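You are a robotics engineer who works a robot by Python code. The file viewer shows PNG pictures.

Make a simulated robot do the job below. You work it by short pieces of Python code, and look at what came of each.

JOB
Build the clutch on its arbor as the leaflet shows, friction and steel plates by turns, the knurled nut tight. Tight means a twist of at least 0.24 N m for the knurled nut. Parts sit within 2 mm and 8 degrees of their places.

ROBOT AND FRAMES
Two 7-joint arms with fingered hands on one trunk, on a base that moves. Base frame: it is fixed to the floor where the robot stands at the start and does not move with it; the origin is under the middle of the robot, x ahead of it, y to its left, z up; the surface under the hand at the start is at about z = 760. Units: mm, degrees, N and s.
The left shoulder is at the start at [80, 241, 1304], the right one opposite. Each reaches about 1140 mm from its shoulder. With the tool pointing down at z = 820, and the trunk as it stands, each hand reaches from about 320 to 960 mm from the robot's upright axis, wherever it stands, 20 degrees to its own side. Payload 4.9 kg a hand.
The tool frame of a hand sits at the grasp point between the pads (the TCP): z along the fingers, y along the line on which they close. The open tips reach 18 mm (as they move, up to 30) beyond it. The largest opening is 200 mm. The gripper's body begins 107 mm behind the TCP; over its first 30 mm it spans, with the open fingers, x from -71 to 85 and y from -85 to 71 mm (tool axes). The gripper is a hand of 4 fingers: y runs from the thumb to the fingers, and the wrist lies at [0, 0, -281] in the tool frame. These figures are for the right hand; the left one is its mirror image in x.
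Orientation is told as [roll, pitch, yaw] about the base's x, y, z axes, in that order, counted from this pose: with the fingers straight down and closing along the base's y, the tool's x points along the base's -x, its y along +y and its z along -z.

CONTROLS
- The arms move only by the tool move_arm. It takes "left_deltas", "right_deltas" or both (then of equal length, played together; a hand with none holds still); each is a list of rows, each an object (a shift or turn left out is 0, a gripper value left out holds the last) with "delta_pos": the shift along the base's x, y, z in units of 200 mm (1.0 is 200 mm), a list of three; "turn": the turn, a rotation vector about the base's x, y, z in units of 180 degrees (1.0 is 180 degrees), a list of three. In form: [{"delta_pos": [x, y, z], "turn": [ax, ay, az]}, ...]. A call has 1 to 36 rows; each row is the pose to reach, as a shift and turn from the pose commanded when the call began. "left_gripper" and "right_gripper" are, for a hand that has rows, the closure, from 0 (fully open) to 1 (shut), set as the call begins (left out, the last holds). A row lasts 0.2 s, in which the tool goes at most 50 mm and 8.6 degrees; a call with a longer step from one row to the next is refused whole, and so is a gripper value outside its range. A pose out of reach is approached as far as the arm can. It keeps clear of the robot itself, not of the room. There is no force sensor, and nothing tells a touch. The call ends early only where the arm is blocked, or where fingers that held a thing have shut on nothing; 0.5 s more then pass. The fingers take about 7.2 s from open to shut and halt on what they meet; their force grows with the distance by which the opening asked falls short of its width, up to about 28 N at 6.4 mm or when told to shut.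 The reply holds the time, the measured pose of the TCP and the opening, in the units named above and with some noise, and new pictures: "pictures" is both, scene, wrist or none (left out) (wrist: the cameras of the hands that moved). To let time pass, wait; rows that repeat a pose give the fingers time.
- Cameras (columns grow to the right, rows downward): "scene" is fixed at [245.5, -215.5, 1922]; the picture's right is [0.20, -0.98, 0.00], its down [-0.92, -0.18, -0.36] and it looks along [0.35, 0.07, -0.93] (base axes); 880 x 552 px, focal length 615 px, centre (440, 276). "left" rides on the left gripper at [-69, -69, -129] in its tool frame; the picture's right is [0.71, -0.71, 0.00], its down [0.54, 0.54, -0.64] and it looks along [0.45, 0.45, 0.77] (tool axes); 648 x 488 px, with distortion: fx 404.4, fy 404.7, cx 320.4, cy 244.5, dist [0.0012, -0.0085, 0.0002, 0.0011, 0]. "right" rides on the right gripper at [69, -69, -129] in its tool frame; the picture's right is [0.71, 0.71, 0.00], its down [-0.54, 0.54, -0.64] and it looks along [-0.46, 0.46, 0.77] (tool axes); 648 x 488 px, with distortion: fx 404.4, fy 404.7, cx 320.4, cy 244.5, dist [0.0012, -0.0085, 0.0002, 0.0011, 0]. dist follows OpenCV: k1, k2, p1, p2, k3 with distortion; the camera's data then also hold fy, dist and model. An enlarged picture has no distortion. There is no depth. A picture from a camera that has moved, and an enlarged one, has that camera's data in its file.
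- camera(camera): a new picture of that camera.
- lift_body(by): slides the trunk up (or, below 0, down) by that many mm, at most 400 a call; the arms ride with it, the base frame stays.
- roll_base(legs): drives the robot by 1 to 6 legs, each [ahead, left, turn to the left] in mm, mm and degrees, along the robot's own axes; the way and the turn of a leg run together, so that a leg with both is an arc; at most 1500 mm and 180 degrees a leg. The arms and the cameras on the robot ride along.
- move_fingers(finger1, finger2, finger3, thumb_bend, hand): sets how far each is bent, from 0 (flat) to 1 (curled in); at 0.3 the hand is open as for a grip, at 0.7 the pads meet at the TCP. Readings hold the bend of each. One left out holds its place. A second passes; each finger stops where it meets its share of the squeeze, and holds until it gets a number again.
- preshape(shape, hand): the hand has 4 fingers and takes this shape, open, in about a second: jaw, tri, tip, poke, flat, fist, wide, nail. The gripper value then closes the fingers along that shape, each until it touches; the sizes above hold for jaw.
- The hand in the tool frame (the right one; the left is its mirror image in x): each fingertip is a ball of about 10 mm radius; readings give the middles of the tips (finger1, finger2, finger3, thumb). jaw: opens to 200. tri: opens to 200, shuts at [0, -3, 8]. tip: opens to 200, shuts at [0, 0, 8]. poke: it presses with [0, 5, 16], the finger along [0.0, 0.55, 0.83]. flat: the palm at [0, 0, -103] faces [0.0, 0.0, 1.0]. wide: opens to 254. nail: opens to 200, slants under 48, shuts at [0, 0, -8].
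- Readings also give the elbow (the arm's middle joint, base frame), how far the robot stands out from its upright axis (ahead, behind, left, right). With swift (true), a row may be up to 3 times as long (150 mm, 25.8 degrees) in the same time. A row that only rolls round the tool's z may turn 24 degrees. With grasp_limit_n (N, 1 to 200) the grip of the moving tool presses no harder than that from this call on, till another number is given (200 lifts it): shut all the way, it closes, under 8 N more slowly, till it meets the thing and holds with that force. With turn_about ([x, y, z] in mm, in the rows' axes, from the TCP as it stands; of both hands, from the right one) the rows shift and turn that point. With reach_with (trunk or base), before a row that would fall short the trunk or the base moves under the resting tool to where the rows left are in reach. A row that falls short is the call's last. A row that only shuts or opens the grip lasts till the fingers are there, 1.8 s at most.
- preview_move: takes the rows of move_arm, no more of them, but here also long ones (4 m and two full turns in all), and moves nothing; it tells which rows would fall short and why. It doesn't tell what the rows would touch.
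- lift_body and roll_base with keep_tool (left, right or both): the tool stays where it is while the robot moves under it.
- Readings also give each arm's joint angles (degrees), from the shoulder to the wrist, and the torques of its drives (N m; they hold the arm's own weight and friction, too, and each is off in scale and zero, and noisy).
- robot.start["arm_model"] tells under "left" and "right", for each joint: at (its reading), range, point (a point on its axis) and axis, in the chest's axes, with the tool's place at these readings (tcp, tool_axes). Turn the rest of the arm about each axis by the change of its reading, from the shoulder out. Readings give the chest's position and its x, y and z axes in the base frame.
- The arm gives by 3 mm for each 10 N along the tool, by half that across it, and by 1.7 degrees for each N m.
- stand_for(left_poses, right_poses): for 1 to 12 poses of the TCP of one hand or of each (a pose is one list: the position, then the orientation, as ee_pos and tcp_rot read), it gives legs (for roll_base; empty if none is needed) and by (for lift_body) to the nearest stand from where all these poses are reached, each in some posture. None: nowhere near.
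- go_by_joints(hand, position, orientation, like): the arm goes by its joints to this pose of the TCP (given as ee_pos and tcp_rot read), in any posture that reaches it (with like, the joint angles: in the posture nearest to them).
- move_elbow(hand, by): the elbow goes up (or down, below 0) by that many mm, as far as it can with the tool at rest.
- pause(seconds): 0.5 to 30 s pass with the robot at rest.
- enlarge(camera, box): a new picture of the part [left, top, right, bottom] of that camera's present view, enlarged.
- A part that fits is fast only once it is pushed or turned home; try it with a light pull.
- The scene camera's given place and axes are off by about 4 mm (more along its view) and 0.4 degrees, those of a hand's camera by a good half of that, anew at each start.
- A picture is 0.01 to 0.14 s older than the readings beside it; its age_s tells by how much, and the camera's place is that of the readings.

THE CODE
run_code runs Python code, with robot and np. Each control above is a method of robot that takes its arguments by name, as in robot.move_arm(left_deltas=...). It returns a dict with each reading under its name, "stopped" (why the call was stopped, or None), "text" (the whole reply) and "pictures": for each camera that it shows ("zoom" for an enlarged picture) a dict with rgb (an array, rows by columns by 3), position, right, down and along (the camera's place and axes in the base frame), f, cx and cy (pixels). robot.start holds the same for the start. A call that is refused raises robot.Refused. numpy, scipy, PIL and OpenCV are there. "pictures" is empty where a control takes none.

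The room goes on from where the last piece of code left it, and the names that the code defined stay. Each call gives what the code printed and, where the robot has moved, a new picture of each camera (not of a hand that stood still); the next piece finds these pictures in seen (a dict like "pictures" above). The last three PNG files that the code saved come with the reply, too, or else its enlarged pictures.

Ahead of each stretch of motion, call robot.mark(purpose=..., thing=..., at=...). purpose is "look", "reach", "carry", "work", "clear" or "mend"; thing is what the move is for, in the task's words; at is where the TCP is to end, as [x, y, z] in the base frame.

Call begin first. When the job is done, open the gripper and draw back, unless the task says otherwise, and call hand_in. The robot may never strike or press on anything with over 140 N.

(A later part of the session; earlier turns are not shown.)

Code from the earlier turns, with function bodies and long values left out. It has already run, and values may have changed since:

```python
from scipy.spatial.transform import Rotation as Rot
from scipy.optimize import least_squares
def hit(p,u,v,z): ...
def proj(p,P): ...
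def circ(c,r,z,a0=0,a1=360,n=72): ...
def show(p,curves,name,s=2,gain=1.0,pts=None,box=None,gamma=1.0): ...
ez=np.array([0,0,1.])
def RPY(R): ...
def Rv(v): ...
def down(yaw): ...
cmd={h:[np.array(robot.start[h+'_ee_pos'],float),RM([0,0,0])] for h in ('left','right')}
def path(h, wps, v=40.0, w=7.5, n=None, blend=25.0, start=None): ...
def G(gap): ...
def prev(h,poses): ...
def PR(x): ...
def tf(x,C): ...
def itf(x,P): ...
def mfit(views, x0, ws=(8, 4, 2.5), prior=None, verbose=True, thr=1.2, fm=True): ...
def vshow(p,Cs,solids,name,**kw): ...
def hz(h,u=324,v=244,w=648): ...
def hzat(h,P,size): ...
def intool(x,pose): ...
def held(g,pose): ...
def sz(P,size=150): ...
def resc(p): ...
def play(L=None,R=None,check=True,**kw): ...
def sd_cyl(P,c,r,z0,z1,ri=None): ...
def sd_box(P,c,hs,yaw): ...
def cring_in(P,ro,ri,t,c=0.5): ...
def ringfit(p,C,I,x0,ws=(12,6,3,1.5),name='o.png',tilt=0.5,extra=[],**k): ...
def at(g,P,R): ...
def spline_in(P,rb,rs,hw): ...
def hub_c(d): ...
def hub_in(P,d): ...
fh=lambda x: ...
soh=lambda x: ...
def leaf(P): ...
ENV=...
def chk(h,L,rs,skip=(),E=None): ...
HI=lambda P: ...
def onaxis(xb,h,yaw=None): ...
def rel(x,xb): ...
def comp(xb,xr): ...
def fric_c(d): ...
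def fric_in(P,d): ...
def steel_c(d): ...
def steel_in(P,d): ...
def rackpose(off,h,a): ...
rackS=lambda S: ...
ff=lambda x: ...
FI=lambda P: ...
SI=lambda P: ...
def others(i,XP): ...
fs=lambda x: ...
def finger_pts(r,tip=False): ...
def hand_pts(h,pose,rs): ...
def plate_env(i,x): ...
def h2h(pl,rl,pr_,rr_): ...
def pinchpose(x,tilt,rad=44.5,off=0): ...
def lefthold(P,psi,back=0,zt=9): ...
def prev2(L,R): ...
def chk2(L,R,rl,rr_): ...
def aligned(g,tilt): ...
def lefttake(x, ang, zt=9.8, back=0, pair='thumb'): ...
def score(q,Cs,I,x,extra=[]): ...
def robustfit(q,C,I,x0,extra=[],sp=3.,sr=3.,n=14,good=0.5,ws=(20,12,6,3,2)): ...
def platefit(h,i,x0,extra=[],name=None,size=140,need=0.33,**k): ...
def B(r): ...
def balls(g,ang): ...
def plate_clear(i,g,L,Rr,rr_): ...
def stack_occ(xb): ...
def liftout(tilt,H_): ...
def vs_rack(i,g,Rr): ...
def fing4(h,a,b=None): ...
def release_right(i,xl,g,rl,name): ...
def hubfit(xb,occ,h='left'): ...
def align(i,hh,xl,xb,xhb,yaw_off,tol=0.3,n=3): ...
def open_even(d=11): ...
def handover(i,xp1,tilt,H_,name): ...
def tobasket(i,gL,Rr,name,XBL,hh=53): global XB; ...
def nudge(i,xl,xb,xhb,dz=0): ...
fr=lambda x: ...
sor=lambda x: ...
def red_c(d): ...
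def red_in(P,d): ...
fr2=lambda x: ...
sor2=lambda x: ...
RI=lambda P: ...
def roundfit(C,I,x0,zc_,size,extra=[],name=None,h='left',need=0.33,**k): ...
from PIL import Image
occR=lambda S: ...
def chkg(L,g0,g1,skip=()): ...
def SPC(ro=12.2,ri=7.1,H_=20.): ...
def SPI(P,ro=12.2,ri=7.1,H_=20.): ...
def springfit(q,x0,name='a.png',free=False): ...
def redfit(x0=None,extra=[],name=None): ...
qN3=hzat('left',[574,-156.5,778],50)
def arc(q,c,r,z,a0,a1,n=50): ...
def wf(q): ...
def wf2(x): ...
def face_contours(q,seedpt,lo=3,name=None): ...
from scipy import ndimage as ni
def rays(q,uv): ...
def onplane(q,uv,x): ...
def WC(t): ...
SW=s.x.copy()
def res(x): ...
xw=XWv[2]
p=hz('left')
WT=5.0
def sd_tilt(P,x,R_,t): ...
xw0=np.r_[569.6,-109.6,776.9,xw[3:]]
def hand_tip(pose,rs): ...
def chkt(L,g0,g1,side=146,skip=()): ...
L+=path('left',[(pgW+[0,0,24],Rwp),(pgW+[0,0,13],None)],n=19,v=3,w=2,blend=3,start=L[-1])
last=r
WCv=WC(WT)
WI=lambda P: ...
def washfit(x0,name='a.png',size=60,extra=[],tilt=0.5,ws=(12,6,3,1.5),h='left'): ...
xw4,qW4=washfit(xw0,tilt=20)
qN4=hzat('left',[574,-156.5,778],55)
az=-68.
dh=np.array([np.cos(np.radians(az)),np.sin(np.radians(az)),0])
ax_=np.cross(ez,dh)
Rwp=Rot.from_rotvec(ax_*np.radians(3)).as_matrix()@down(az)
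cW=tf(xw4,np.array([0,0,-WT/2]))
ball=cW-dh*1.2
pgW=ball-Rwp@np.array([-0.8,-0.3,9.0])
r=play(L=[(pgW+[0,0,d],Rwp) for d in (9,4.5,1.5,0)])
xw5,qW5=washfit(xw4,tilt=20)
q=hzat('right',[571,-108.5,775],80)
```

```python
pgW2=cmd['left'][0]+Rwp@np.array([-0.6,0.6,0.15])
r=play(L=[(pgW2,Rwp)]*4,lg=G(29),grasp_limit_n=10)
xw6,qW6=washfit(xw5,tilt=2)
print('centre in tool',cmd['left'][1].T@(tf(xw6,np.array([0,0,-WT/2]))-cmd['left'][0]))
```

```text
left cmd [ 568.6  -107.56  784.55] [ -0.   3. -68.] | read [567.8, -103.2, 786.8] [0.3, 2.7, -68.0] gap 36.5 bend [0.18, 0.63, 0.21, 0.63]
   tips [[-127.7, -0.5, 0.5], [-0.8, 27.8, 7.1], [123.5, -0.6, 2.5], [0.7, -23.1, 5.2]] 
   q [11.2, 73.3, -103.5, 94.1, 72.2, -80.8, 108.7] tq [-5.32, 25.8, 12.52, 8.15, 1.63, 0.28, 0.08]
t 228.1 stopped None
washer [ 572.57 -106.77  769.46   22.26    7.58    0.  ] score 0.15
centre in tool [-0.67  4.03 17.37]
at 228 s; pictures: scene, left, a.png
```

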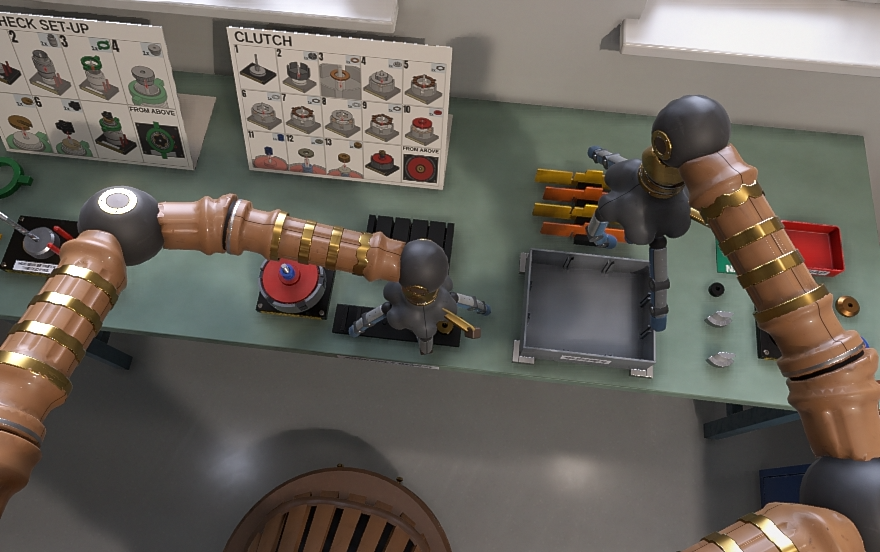

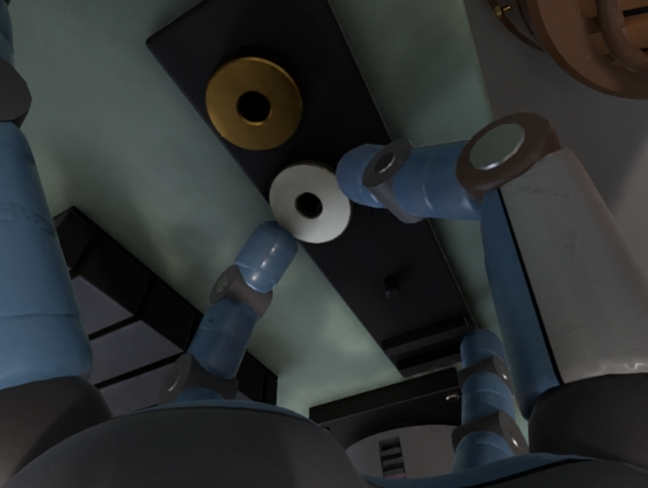

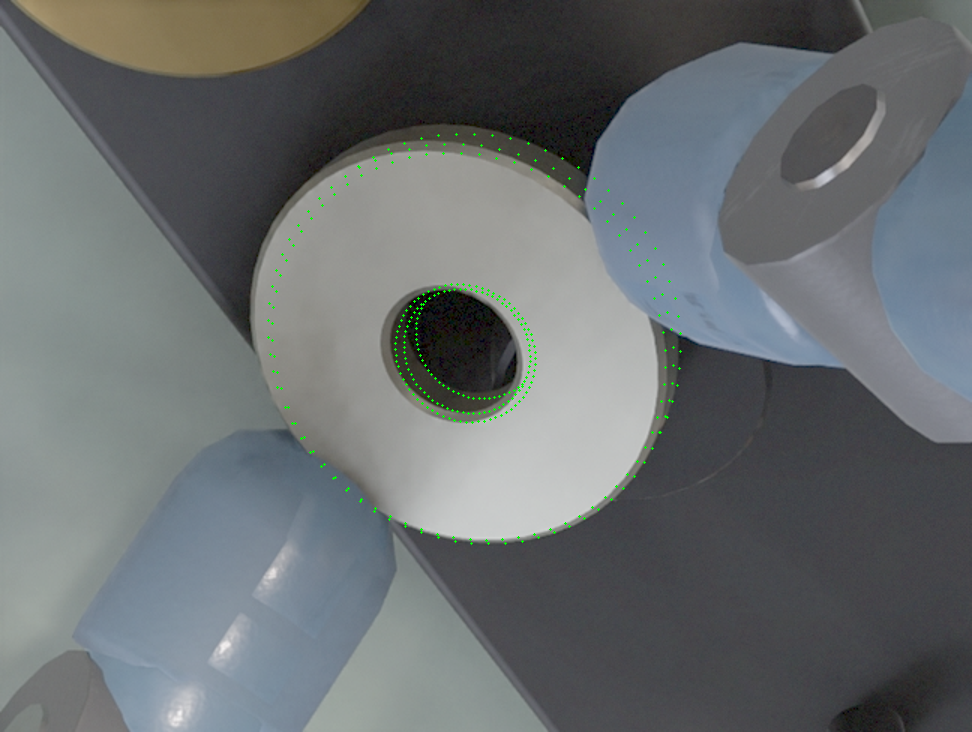

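```python
def washmask(q,seed,x0,lo=1.5,tilts=None):
    for k in ('position','along','right','down'): q[k]=np.array(q[k],float)
    M,m=face_contours(q,seed,lo); M=ni.binary_dilation(ni.binary_closing(M,iterations=2),iterations=2)
    e=M&~ni.binary_erosion(M); vv,uu=np.nonzero(e); uv=np.c_[uu,vv].astype(float); out=[]
    def res(x):
        P=onplane(q,uv,np.r_[x,0]); rr=np.hypot(P[:,0],P[:,1]); return np.where(rr>12,rr-17.4,rr-6.25)
    for t in (tilts or [x0[3:5]]):
        s=least_squares(res,np.r_[x0[:3],t],loss='cauchy',f_scale=1.5); s=least_squares(res,s.x,loss='cauchy',f_scale=0.1); out.append((s.cost,np.r_[s.x,0]))
    for c,x in out: print(round(c,2),x)
    return min(out,key=lambda a:a[0])[1]
x=washmask(qW6,(270,150),xw5,tilts=[(20,10),(10,20),(5,30)])
xw6,qW6=washfit(x,tilt=2)
def wrep(x):
    Rr=cmd['left'][1]; n=Rr.T@PR(x)[:,2]; print('centre in tool',Rr.T@(tf(x,np.array([0,0,-WT/2]))-cmd['left'][0]),'normal in tool',n)
    for k in (1,3):
        b=np.array(last['left_fingertips'][k])+[-0.8,-0.3,1.0]; S=itf(x,cmd['left'][0]+Rr@b); print('  tip',k,'in washer frame r',round(np.hypot(*S[:2]),1),'z from mid',round(S[2]+WT/2,1),'az',round(np.degrees(np.arctan2(S[1],S[0]))))
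wrep(xw6)
q=hzat('right',[571,-108.5,775],110); show(q,[],'b.png',gamma=.5,s=1.5)
q=hz('left',440,350,160); show(q,[],'c.png',gamma=.5,s=1.5)
```

```text
11.55 [ 572.16 -110.85  774.76   17.     14.09    0.  ]
11.55 [ 572.16 -110.85  774.76   17.     14.09    0.  ]
17.68 [ 571.44 -112.45  776.83   13.61   18.66    0.  ]
washer [ 571.8  -111.62  775.89   16.93   14.39    0.  ] score 0.64
centre in tool [-4.64  1.15 10.74] normal in tool [-0.31  0.12 -0.94]
  tip 1 in washer frame r 26.2 z from mid 4.7 az 31
  tip 3 in washer frame r 25.4 z from mid -0.0 az -170
at 228 s; pictures: a.png, b.png, c.png
```

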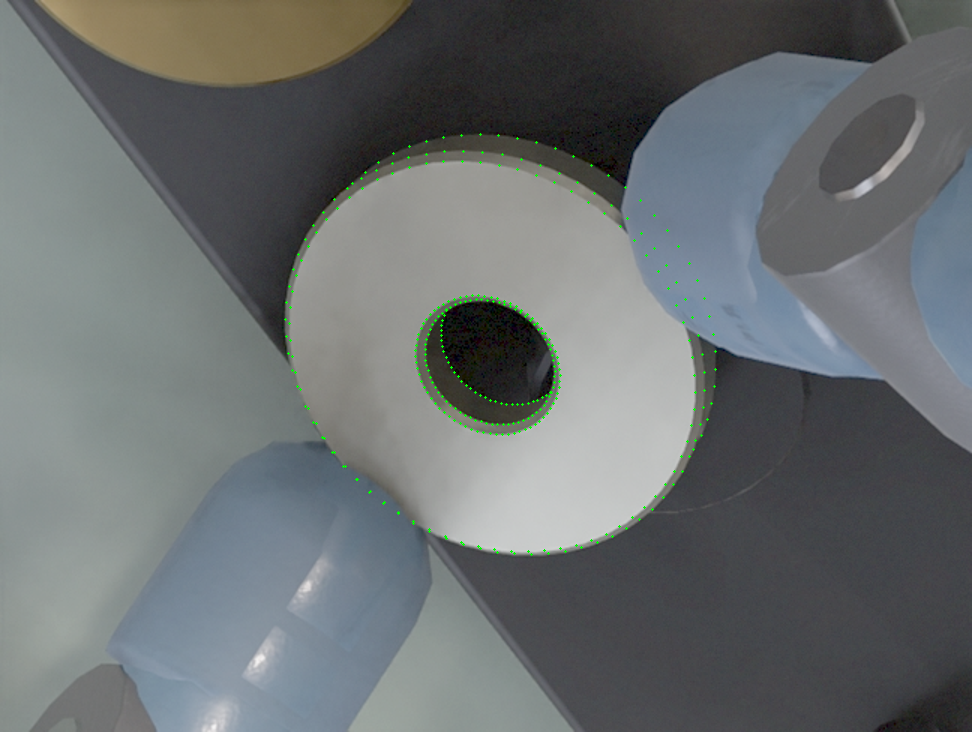

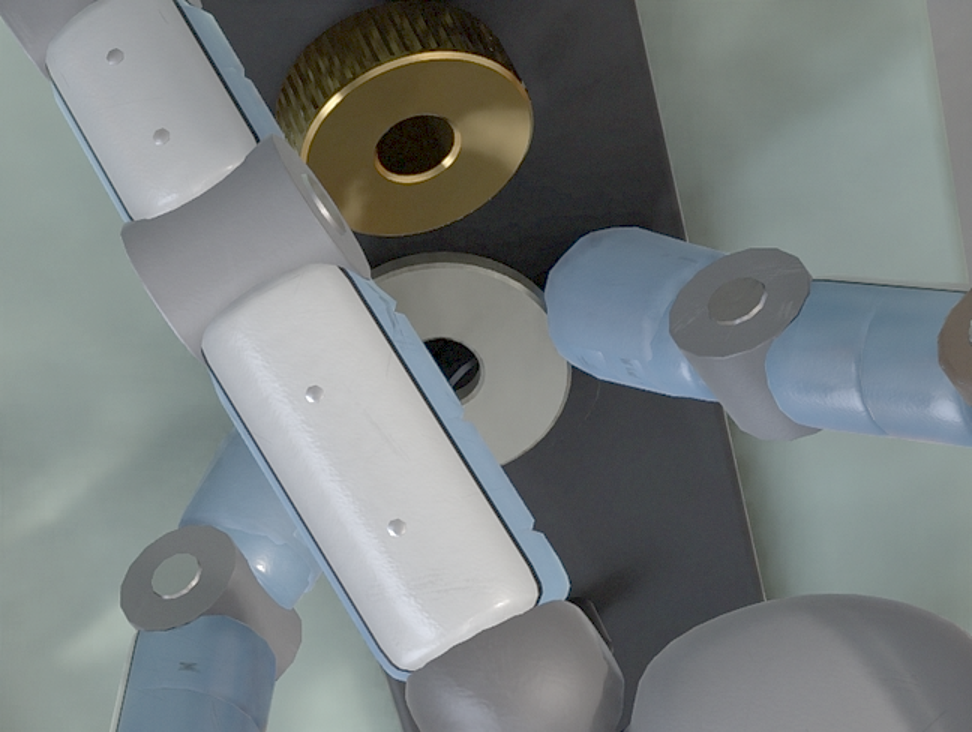

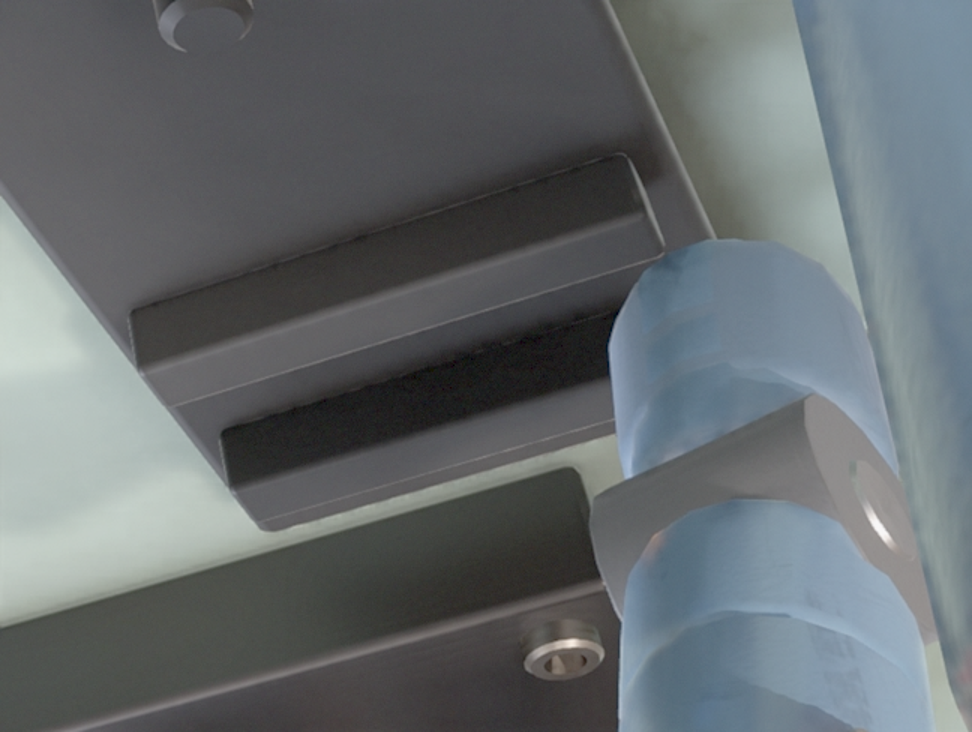

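```python
robot.mark(purpose='carry',thing='washer',at=[597.,149.5,868.])
pa=cmd['left'][0].copy()
r=play(L=[(pa+[0,0,d]+ax_*e,Rwp) for d,e in ((0.8,1.0),(1.8,1.8),(3,2.0),(4,2.0))])
q=hzat('left',xw6[:3]+[1,0,4],60); u,v=proj(q,tf(xw6,np.array([0,-11.5,0]))+[1.5,0.7,4])[0]
x=washmask(q,(int(u),int(v)),xw6+np.r_[1.5,0.7,4,0,0,0],tilts=[(20,10),(10,20)])
xw7,qW7=washfit(x,tilt=2); wrep(xw7)
```

```text
left cmd [ 570.46 -106.81  788.55] [ -0.   3. -68.] | read [569.8, -104.3, 790.3] [-0.1, 3.0, -68.0] gap 32.5 bend [0.22, 0.64, 0.22, 0.63]
   tips [[-121.8, -0.2, 3.9], [0.5, 25.6, 8.0], [121.6, 0.3, 3.8], [0.2, -24.4, 7.1]] 
   q [11.1, 73.4, -103.1, 93.8, 73.0, -81.1, 108.3] tq [-2.04, 28.37, 13.7, 4.92, -0.09, -0.08, 0.08]
t 229.3 stopped None
5.88 [ 572.26 -110.69  777.18   20.96   12.3     0.  ]
5.88 [ 572.26 -110.69  777.18   20.96   12.3     0.  ]
washer [ 571.92 -111.52  778.41   20.87   12.77    0.  ] score 0.66
centre in tool [-4.54 -0.57 12.19] normal in tool [-0.36  0.07 -0.93]
  tip 1 in washer frame r 26.2 z from mid 3.2 az 34
  tip 3 in washer frame r 24.8 z from mid 0.7 az -169
at 229 s; pictures: scene, left, a.png
```

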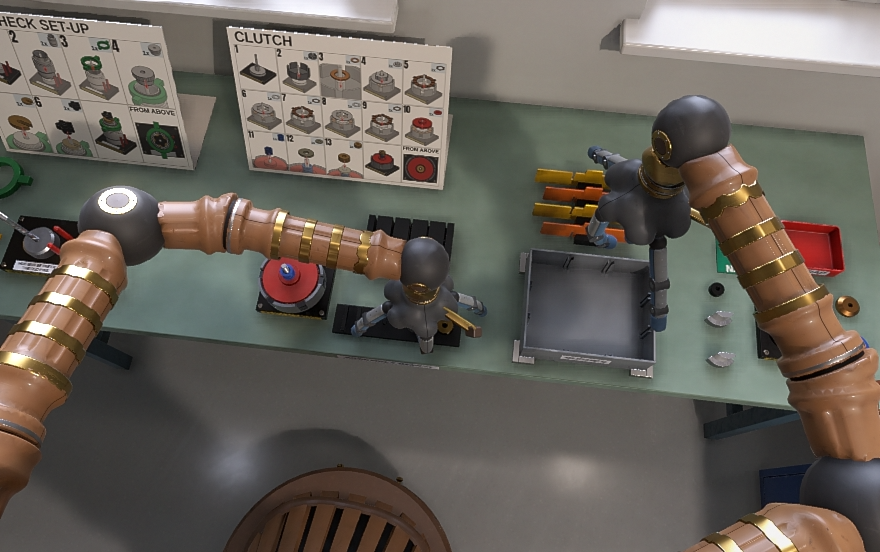

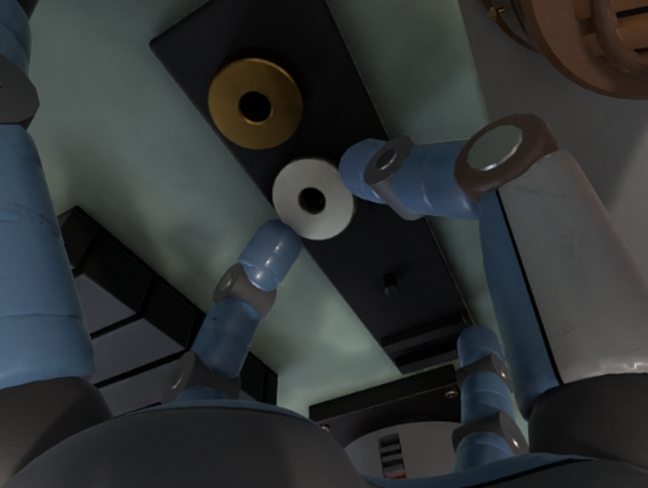

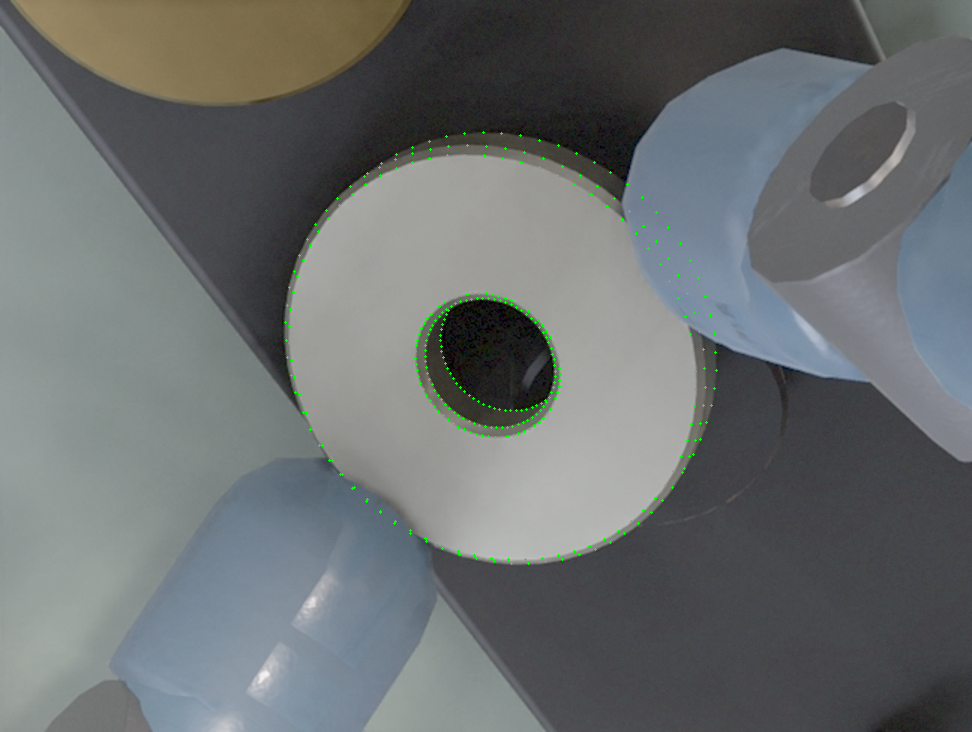

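```python
gW=intool(xw7,cmd['left'])
pa=cmd['left'][0].copy(); d=np.array([563.7-571.4,-98+110.6,0])
r=play(L=[(pa+[0,0,h_]+d*t,Rwp) for h_,t in ((2,0),(6,.2),(10,.6),(12,.9),(12.5,1))])
xw8,qW8=washfit(held(gW,cmd['left']),tilt=2); wrep(xw8)
```

```text
left cmd [562.76 -94.21 801.05] [ -0.   3. -68.] | read [560.4, -92.6, 802.9] [-0.1, 3.0, -68.0] gap 32.8 bend [0.21, 0.64, 0.21, 0.63]
   tips [[-122.7, 0.5, 2.7], [0.5, 25.6, 8.0], [123.1, 0.1, 3.8], [0.2, -24.4, 7.1]] 
   q [13.1, 74.5, -103.4, 97.3, 73.5, -81.7, 109.6] tq [-2.45, 27.89, 13.67, 5.33, 0.06, -0.04, 0.11]
t 230.7 stopped None
washer [564.44 -98.84 790.91  20.68  13.2    0.  ] score 0.68
centre in tool [-4.55 -0.36 12.19] normal in tool [-0.36  0.08 -0.93]
  tip 1 in washer frame r 26.0 z from mid 3.4 az 34
  tip 3 in washer frame r 25.0 z from mid 0.5 az -169
at 231 s; pictures: scene, left, a.png
```

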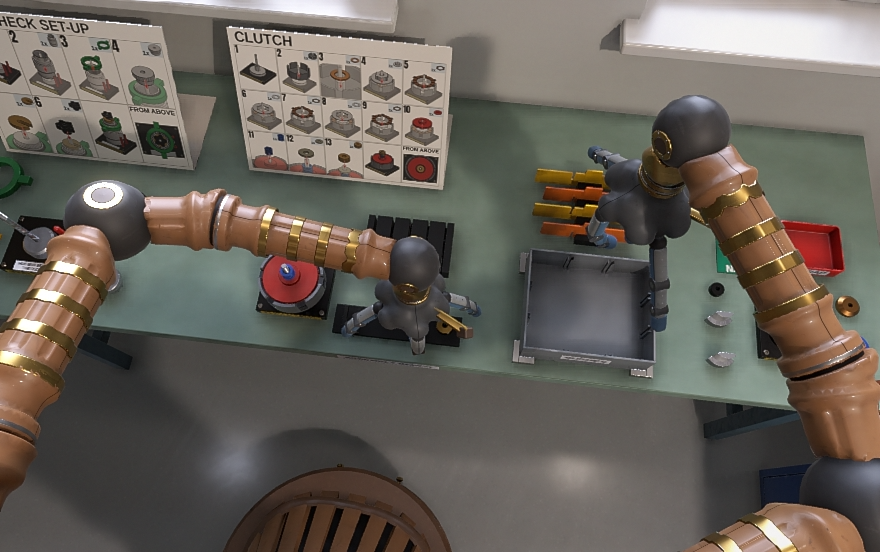

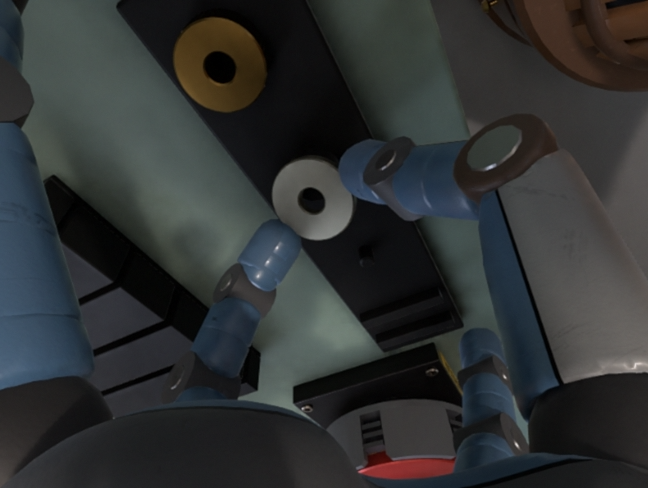

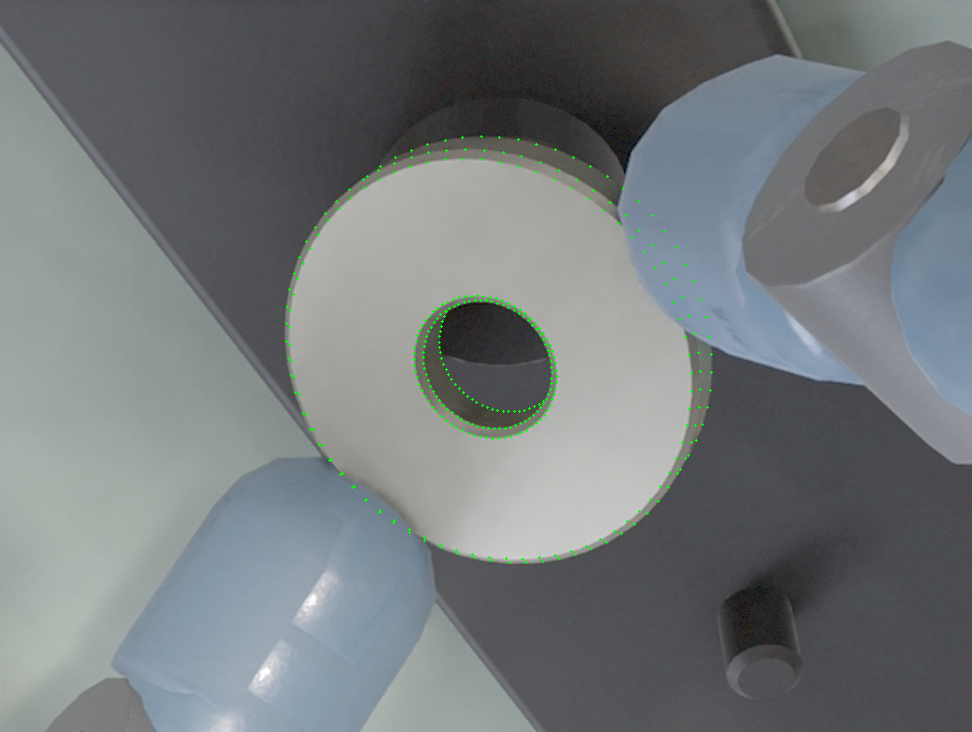

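```python
gW=intool(xw8,cmd['left'])
XAX=np.array([597.2,149.5,787.0,0.2,-0.25,35.2])
def level(g,Rnow,n_t):
    n=(Rnow@g[1])[:,2]; v=np.cross(n,n_t); a=np.arcsin(np.linalg.norm(v)); return Rot.from_rotvec(v/np.linalg.norm(v)*a).as_matrix()@Rnow
Rwl=level(gW,cmd['left'][1],PR(XAX)[:,2]); pt,_=at(gW,onaxis(XAX,101.5)[:3],Rwl); print(pt,RPY(Rwl))
pa=cmd['left'][0].copy()
Rmid=Rot.from_rotvec(Rot.from_matrix(Rwl@Rwp.T).as_rotvec()*0.5).as_matrix()@Rwp
L=path('left',[(pa+[8,25,70],None),(np.array([585,50,922.]),Rmid),(pt+[0,0,15],Rwl),(pt,None)],v=24,w=4,blend=12)
c=chkt(L,32,32,side=119,skip=('washer',)); assert c>5
print(np.array([itf(XAX,held(gW,q)[:3]) for q in L])[-6:])
r=play(L=L)
xw9,qW9=washfit(held(gW,cmd['left']),tilt=2); wrep(xw9)
x=redfit(extra=[lambda S:WI(itf(xw9,S))],name='b.png'); xr15=x
print('washer rel plate',rel(xw9,x),'offset',xw9[:3]-onaxis(x,xw9[2]-x[2])[:3])
q=hzat('right',[597,149,875],80); Image.fromarray(q['rgb']).save('c.png')
```

```text
[593.02 156.94 895.74] [  5.   -21.   -68.94]
clear {'basket': 40.7, 'stud': 11.9, 'table': 27.3, 'base': 58.1, 'red': 38.8, 'tray': 24.8, 'spring': 21.9, 'nut': 30.8, 'ped': 21.0, 'ridges': 25.9}
[[-55.49 -66.17 124.65]
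 [-40.53 -48.39 122.43]
 [-25.58 -30.59 120.23]
 [-10.63 -12.77 118.05]
 [ -0.1   -0.17 109.58]
 [  0.    -0.   101.5 ]]
left cmd [593.02 156.94 895.74] [  5.   -21.   -68.94] | read [592.6, 159.7, 898.3] [4.6, -21.2, -69.1] gap 28.0 bend [0.0, 0.64, 0.0, 0.65]
   tips [[-145.9, -0.1, -12.2], [-0.7, 24.8, 7.2], [144.1, 0.6, -10.7], [-0.2, -23.9, 8.9]] 
   q [61.6, 76.8, -102.8, 124.9, 68.2, -66.0, 87.7] tq [-1.88, 23.66, 13.29, 5.8, -0.27, 0.52, 0.05]
t 234.1 stopped None
washer [594.41 146.34 893.4   -4.33   6.32  -0.07] score 0.07
centre in tool [-8.06 -3.54  7.97] normal in tool [-0.33  0.21 -0.92]
  tip 1 in washer frame r 28.6 z from mid 3.6 az 35
  tip 3 in washer frame r 20.2 z from mid -8.4 az -175
fit [596.22 149.43 816.72   0.2   -0.25   8.  ] n 220 med 0.26 
  sd [0.03 0.01 0.08 0.   0.   0.02]
washer rel plate [-1.86 -2.6  76.7  -3.57  7.14 -8.07] offset [-1.48 -2.83  0.  ]
at 234 s; pictures: scene, left, a.png, b.png, c.png
```

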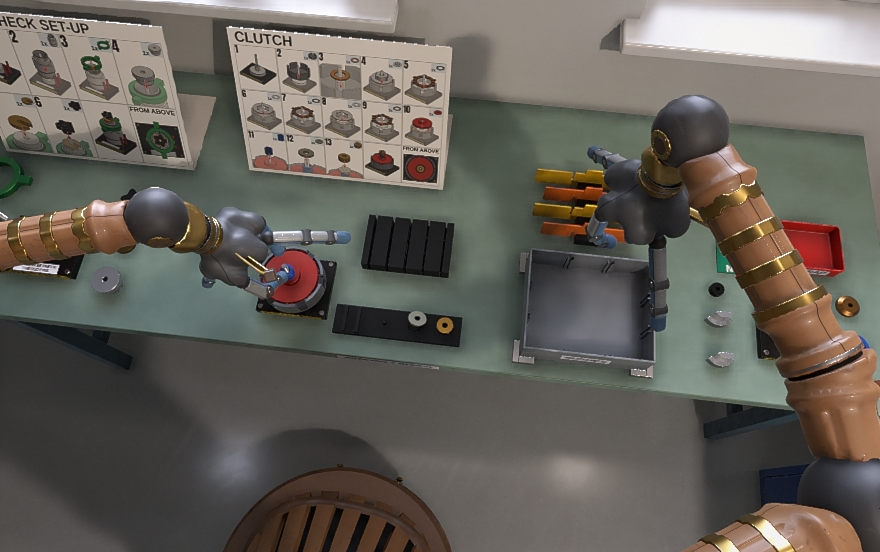

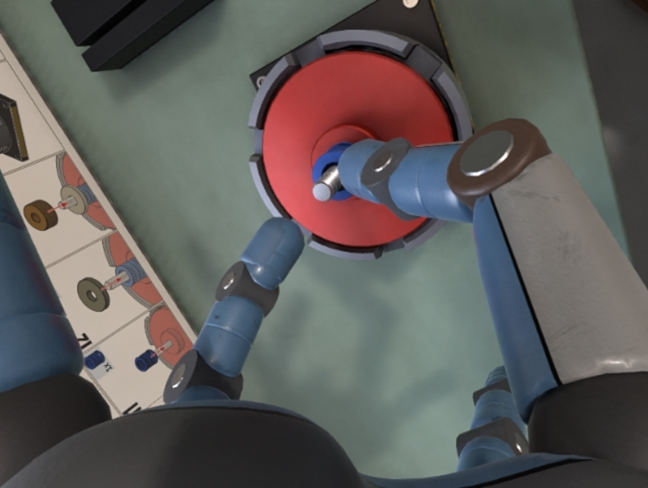

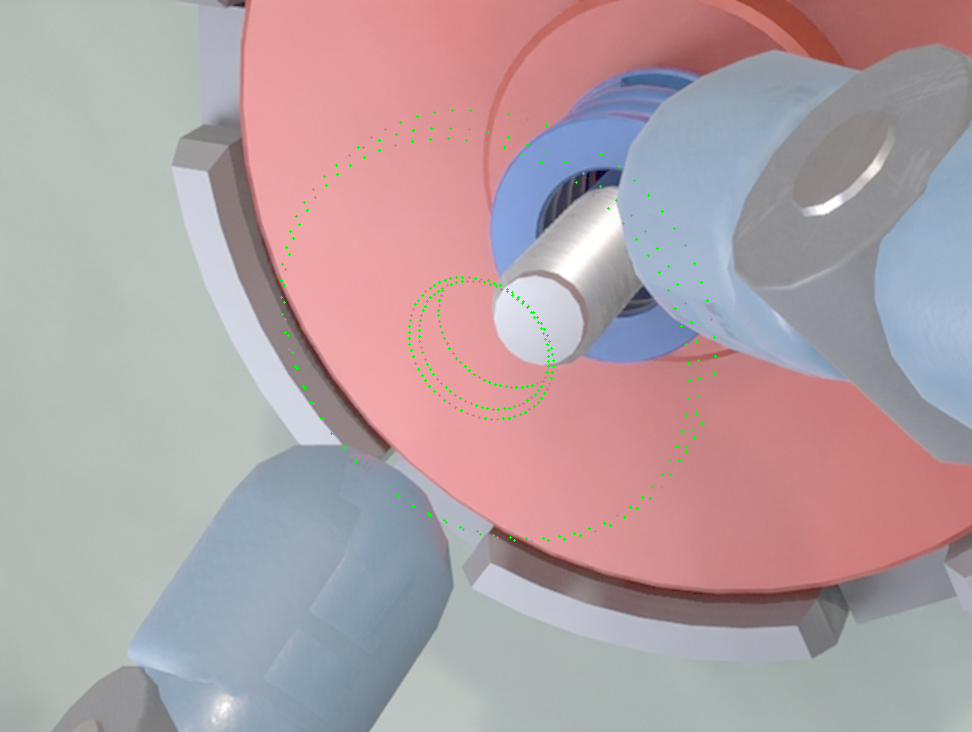

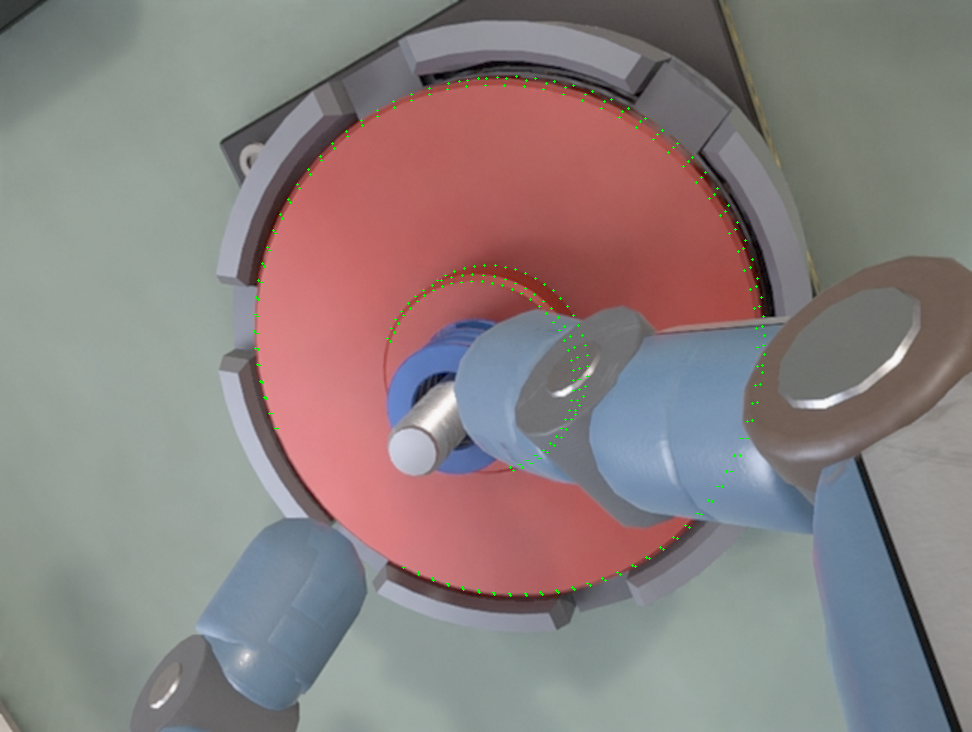

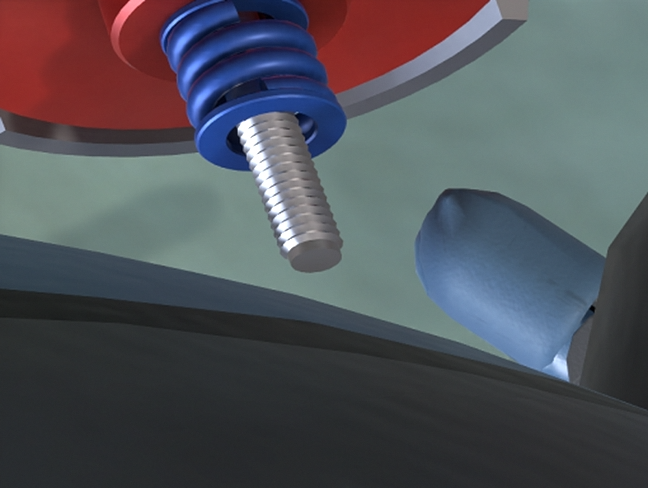

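```python
qA=resc(sz([575,-103,775],70)); qB=hzat('right',[577,-103,775],80)
show(qA,[],'a.png',gamma=.5,s=1.2); show(qB,[],'b.png',gamma=.5,s=1.5)
q=sz([572,-130,775],110); show(q,[],'c.png',gamma=.6,s=1)
```

```text
at 234 s; pictures: a.png, b.png, c.png
```

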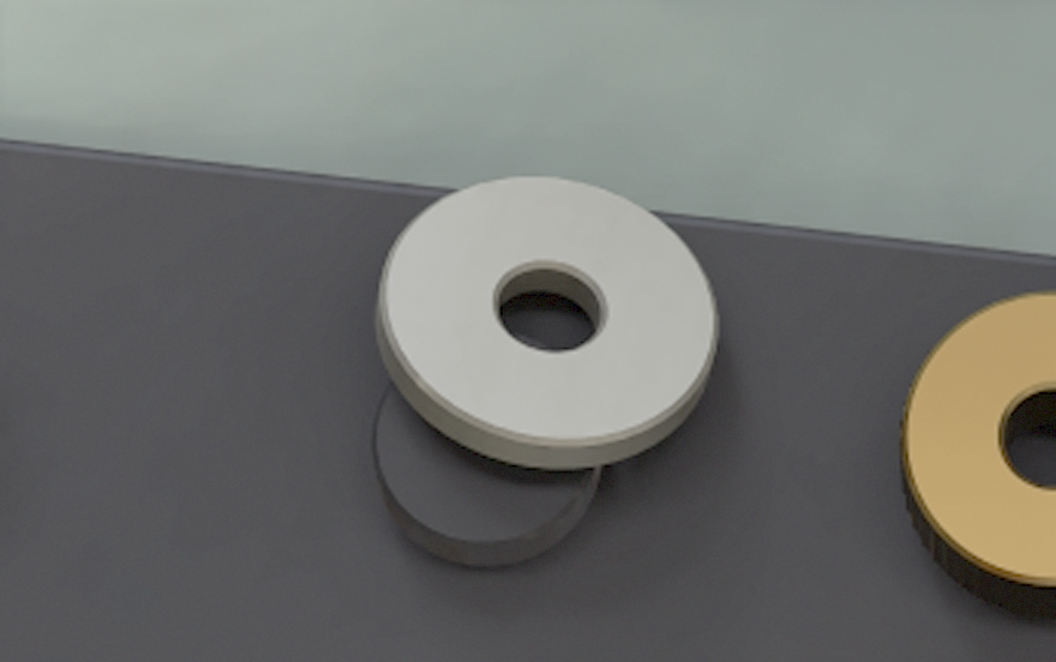

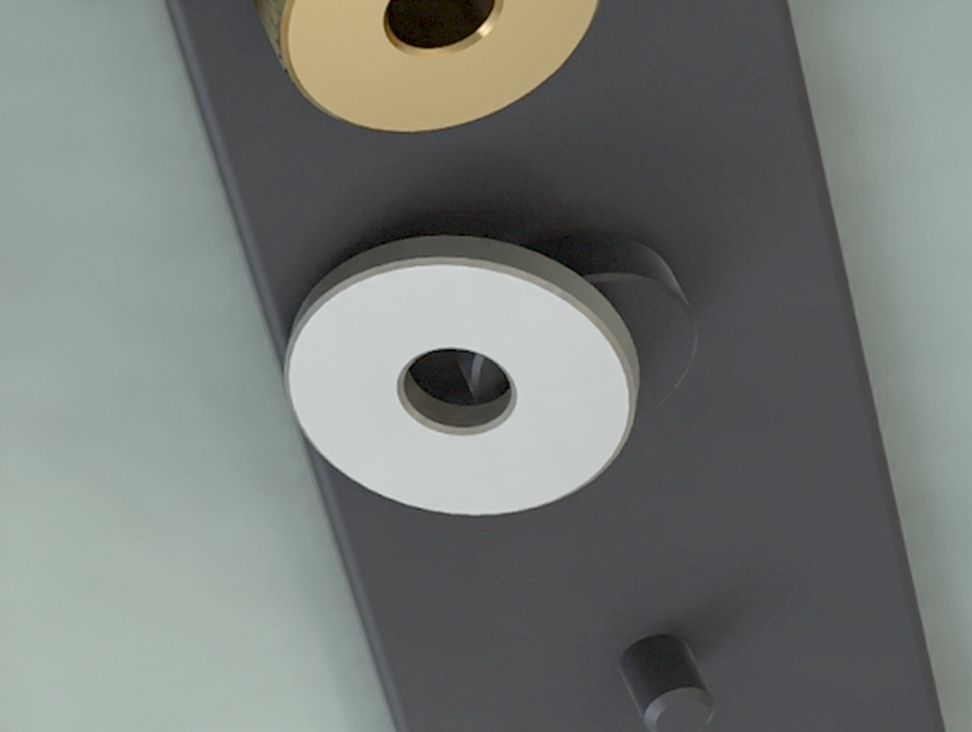

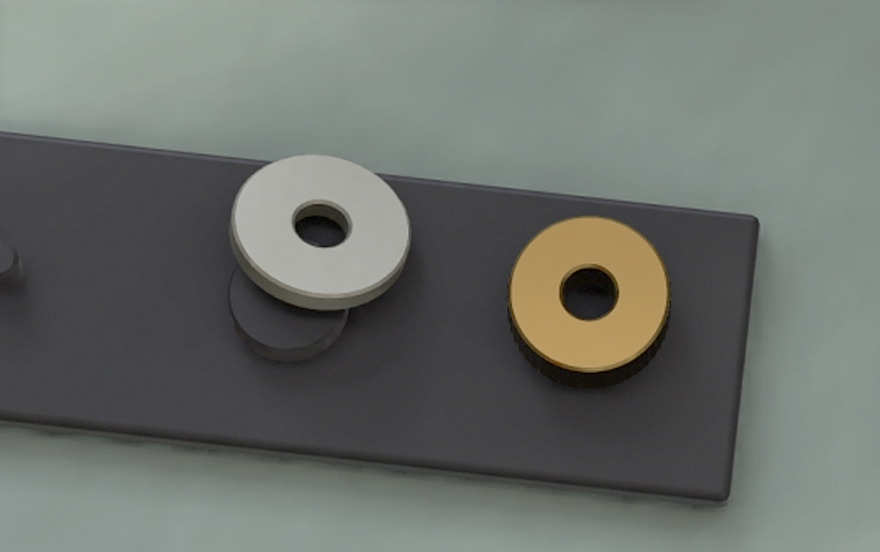

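```python
obs2=[]
for q,s in ((qA,(450,325)),(qB,(250,280))):
    for k in ('position','along','right','down'): q[k]=np.array(q[k],float)
    M,m=face_contours(q,s,2.5); M=ni.binary_dilation(ni.binary_closing(M,iterations=2),iterations=2)
    e=M&~ni.binary_erosion(M); vv,uu=np.nonzero(e); obs2.append((q,np.c_[uu,vv].astype(float)))
def res(x):
    out=[]
    for (q,uv),off in zip(obs2,(np.r_[SW[10:12],0]+np.r_[x[5:7],0],SW[7:10])):
        P=onplane(q,uv,np.r_[x[:3]+off,x[3:5],0]); rr=np.hypot(P[:,0],P[:,1]); out.append(np.where(rr>12,rr-17.3,rr-6.25))
    return np.concatenate(out+[x[5:7]*0.3])
s=least_squares(res,[580,-102,777,3,22,0,0],loss='cauchy',f_scale=1); s=least_squares(res,s.x,loss='cauchy',f_scale=0.1); print(s.x,np.median(abs(s.fun)))
xv=np.r_[s.x[:5],0]; nW=PR(xv)[:,2]; print('tilt',np.degrees(np.arccos(nW[2])),'downhill az',np.degrees(np.arctan2(nW[1],nW[0])))
# pedestal and nut from stored left-camera views
def pedf(q): return lambda x:[circ(x[:2],x[3],x[2],0,355,60)]
show(qW8,[circ([563.7,-98],12,773.5),circ([563.7,-98],12,764.6),circ([560.3,-41],3,776)],'a.png',gamma=.35,s=1.5)
def nf(q): return lambda x:[arc(q,x[:2],x[3]-.6,x[2],-180,175,70),arc(q,x[:2],x[4]+.6,x[2],-180,175,40),arc(q,x[:2],x[3],x[2]-.6,-100,100,40),arc(q,x[:2],x[4],x[2]-.6,90,270,20)]
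xn=mfit([(q,nf(q),lambda x:[]) for q in (qN3,)],[574,-156.5,780,15.7,5.2],ws=(20,14,8,4,2,1.5),prior=lambda x:[(x[2]-779)*10])
show(qN3,nf(qN3)(xn)+[circ(xn[:2],16,764.8),circ(xn[:2],xn[4],765.4)],'b.png',gamma=.4,s=1.5)
xn_=mfit([(q,nf(q),lambda x:[]) for q in (qN4,)],xn-[1,0,0,0,0],ws=(20,14,8,4,2,1.5),prior=lambda x:[(x[2]-778.6)*10])
show(qN4,nf(qN4)(xn_)+[circ(xn_[:2],16,764.5),circ(xn_[:2],xn_[4],765.1)],'c.png',gamma=.4,s=1.5)
```

```text
[578.03 -99.4  774.96   5.97  23.09   1.77  -2.  ] 0.07762304880017368
tilt 23.848626864446032 downhill az -14.502870301239197
fit [ 574.47 -156.66  779.     16.41    4.95] n 97 med 0.42 
  sd [0.02 0.02 0.06 0.02 0.02]
fit [ 573.71 -156.24  778.6    16.02    5.35] n 164 med 0.24 
  sd [0.01 0.01 0.04 0.01 0.01]
at 234 s; pictures: a.png, b.png, c.png
```

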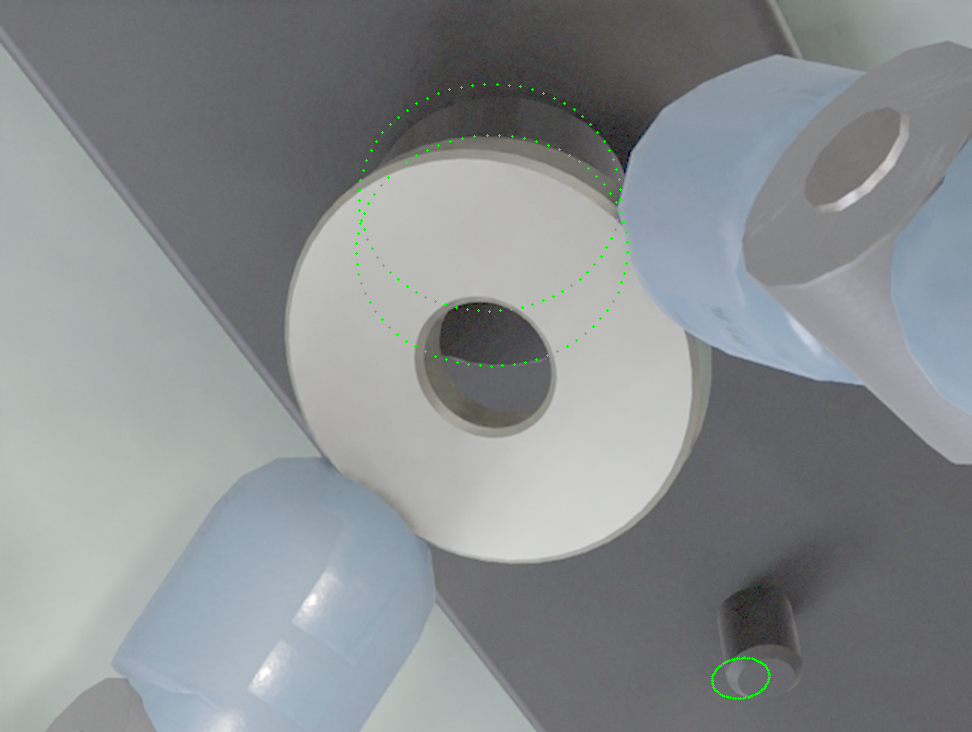

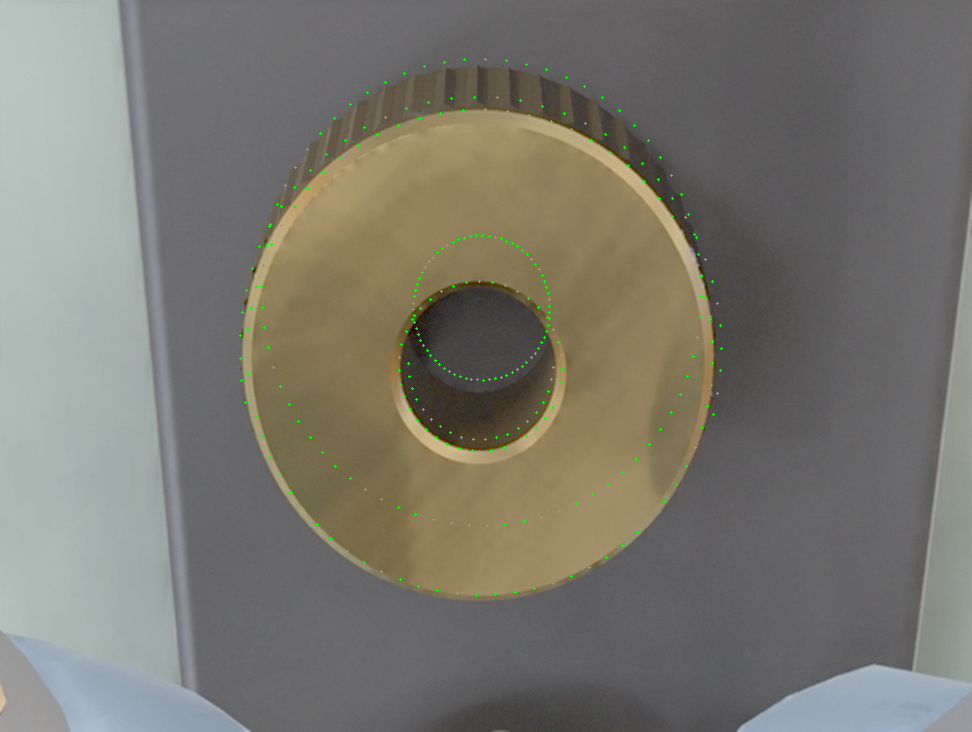

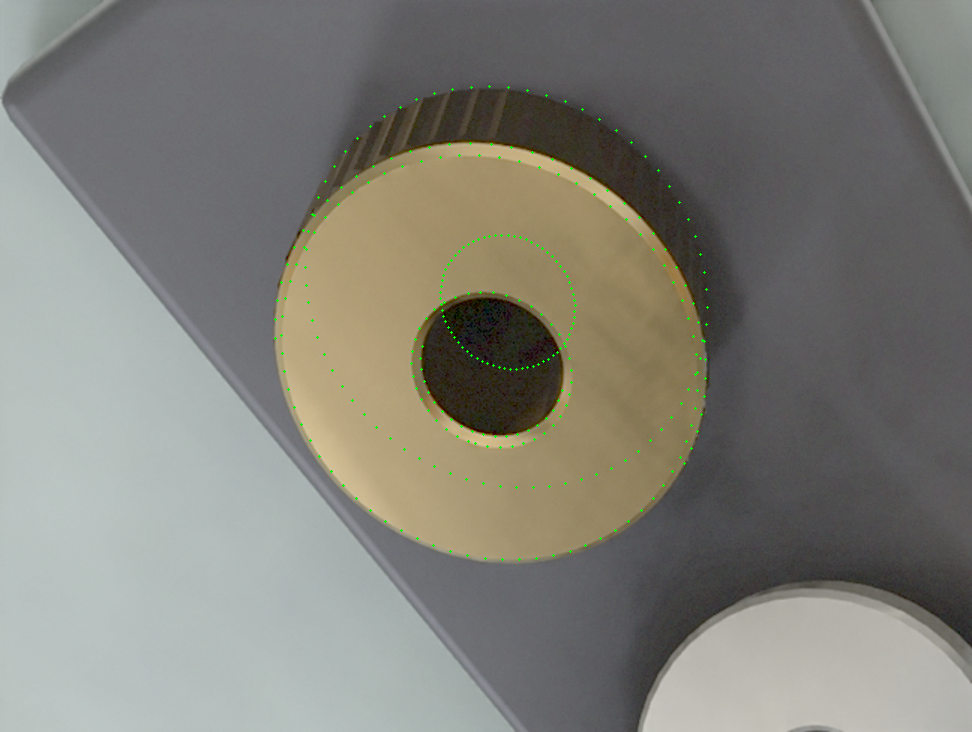

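```python
xv0=np.r_[579,-101,776.5,xv[3:]]
ENV['washer']=lambda P:sd_tilt(P,xv0,18,WT)
ENV['nut']=lambda P:sd_cyl(P,(574,-156.5),16.3,765,779.5)
ENV['peg']=lambda P:sd_cyl(P,(558.5,-41),4,765,777)
Rw=down(-40)
THB=np.array([-0.9,-33.3,9.3])
pv=np.array([568.,-98.5,805.])-Rw@THB; print(pv)
pa=cmd['left'][0].copy()
L=path('left',[(np.array([594,140,928.]),down(-58)),(np.array([590,20,918.]),Rw),(pv+[0,0,45],None),(pv,None)],n=29,v=14,w=4,blend=12)
c=chkg(L,200,46); assert c>6
robot.mark(purpose='mend',thing='washer',at=[float(v) for v in pv-[0,0,17]])
r=robot.preshape(shape='jaw',hand='left'); last=r
r=play(L=L,lg=G(46))
xv1,qV1=washfit(xv0,tilt=2,size=70,ws=(20,12,6,3,1.5))
q=hzat('right',[573,-100,780],80); show(q,[],'b.png',gamma=.5,s=1.5)
```

```text
[588.72 -72.41 814.3 ]
clear {'basket': 42.2, 'stud': 53.4, 'table': 35.7, 'rack': 36.5, 'tray': 29.3, 'washer': 11.0, 'nut': 37.9, 'ped': 20.3, 'ridges': 51.5, 'peg': 18.3}
left cmd [588.72 -72.41 814.3 ] [  0.   0. -40.] | read [586.9, -70.1, 815.7] [-0.1, -0.2, -40.0] gap 46.0 bend [0.61, 0.61, 0.61, 0.61]
   tips [[-34.1, 0.5, 8.1], [-1.0, 33.2, 8.2], [33.5, 0.4, 7.9], [-0.5, -32.6, 7.1]] 
   q [17.7, 74.4, -101.8, 98.8, 72.3, -80.8, 134.1] tq [-1.75, 28.28, 13.77, 5.37, -0.17, 0.1, 0.09]
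t 241.2 stopped None
washer [ 577.93 -101.02  776.7     5.72   22.88    0.  ] score 0.62
at 241 s; pictures: scene, left, a.png, b.png
```

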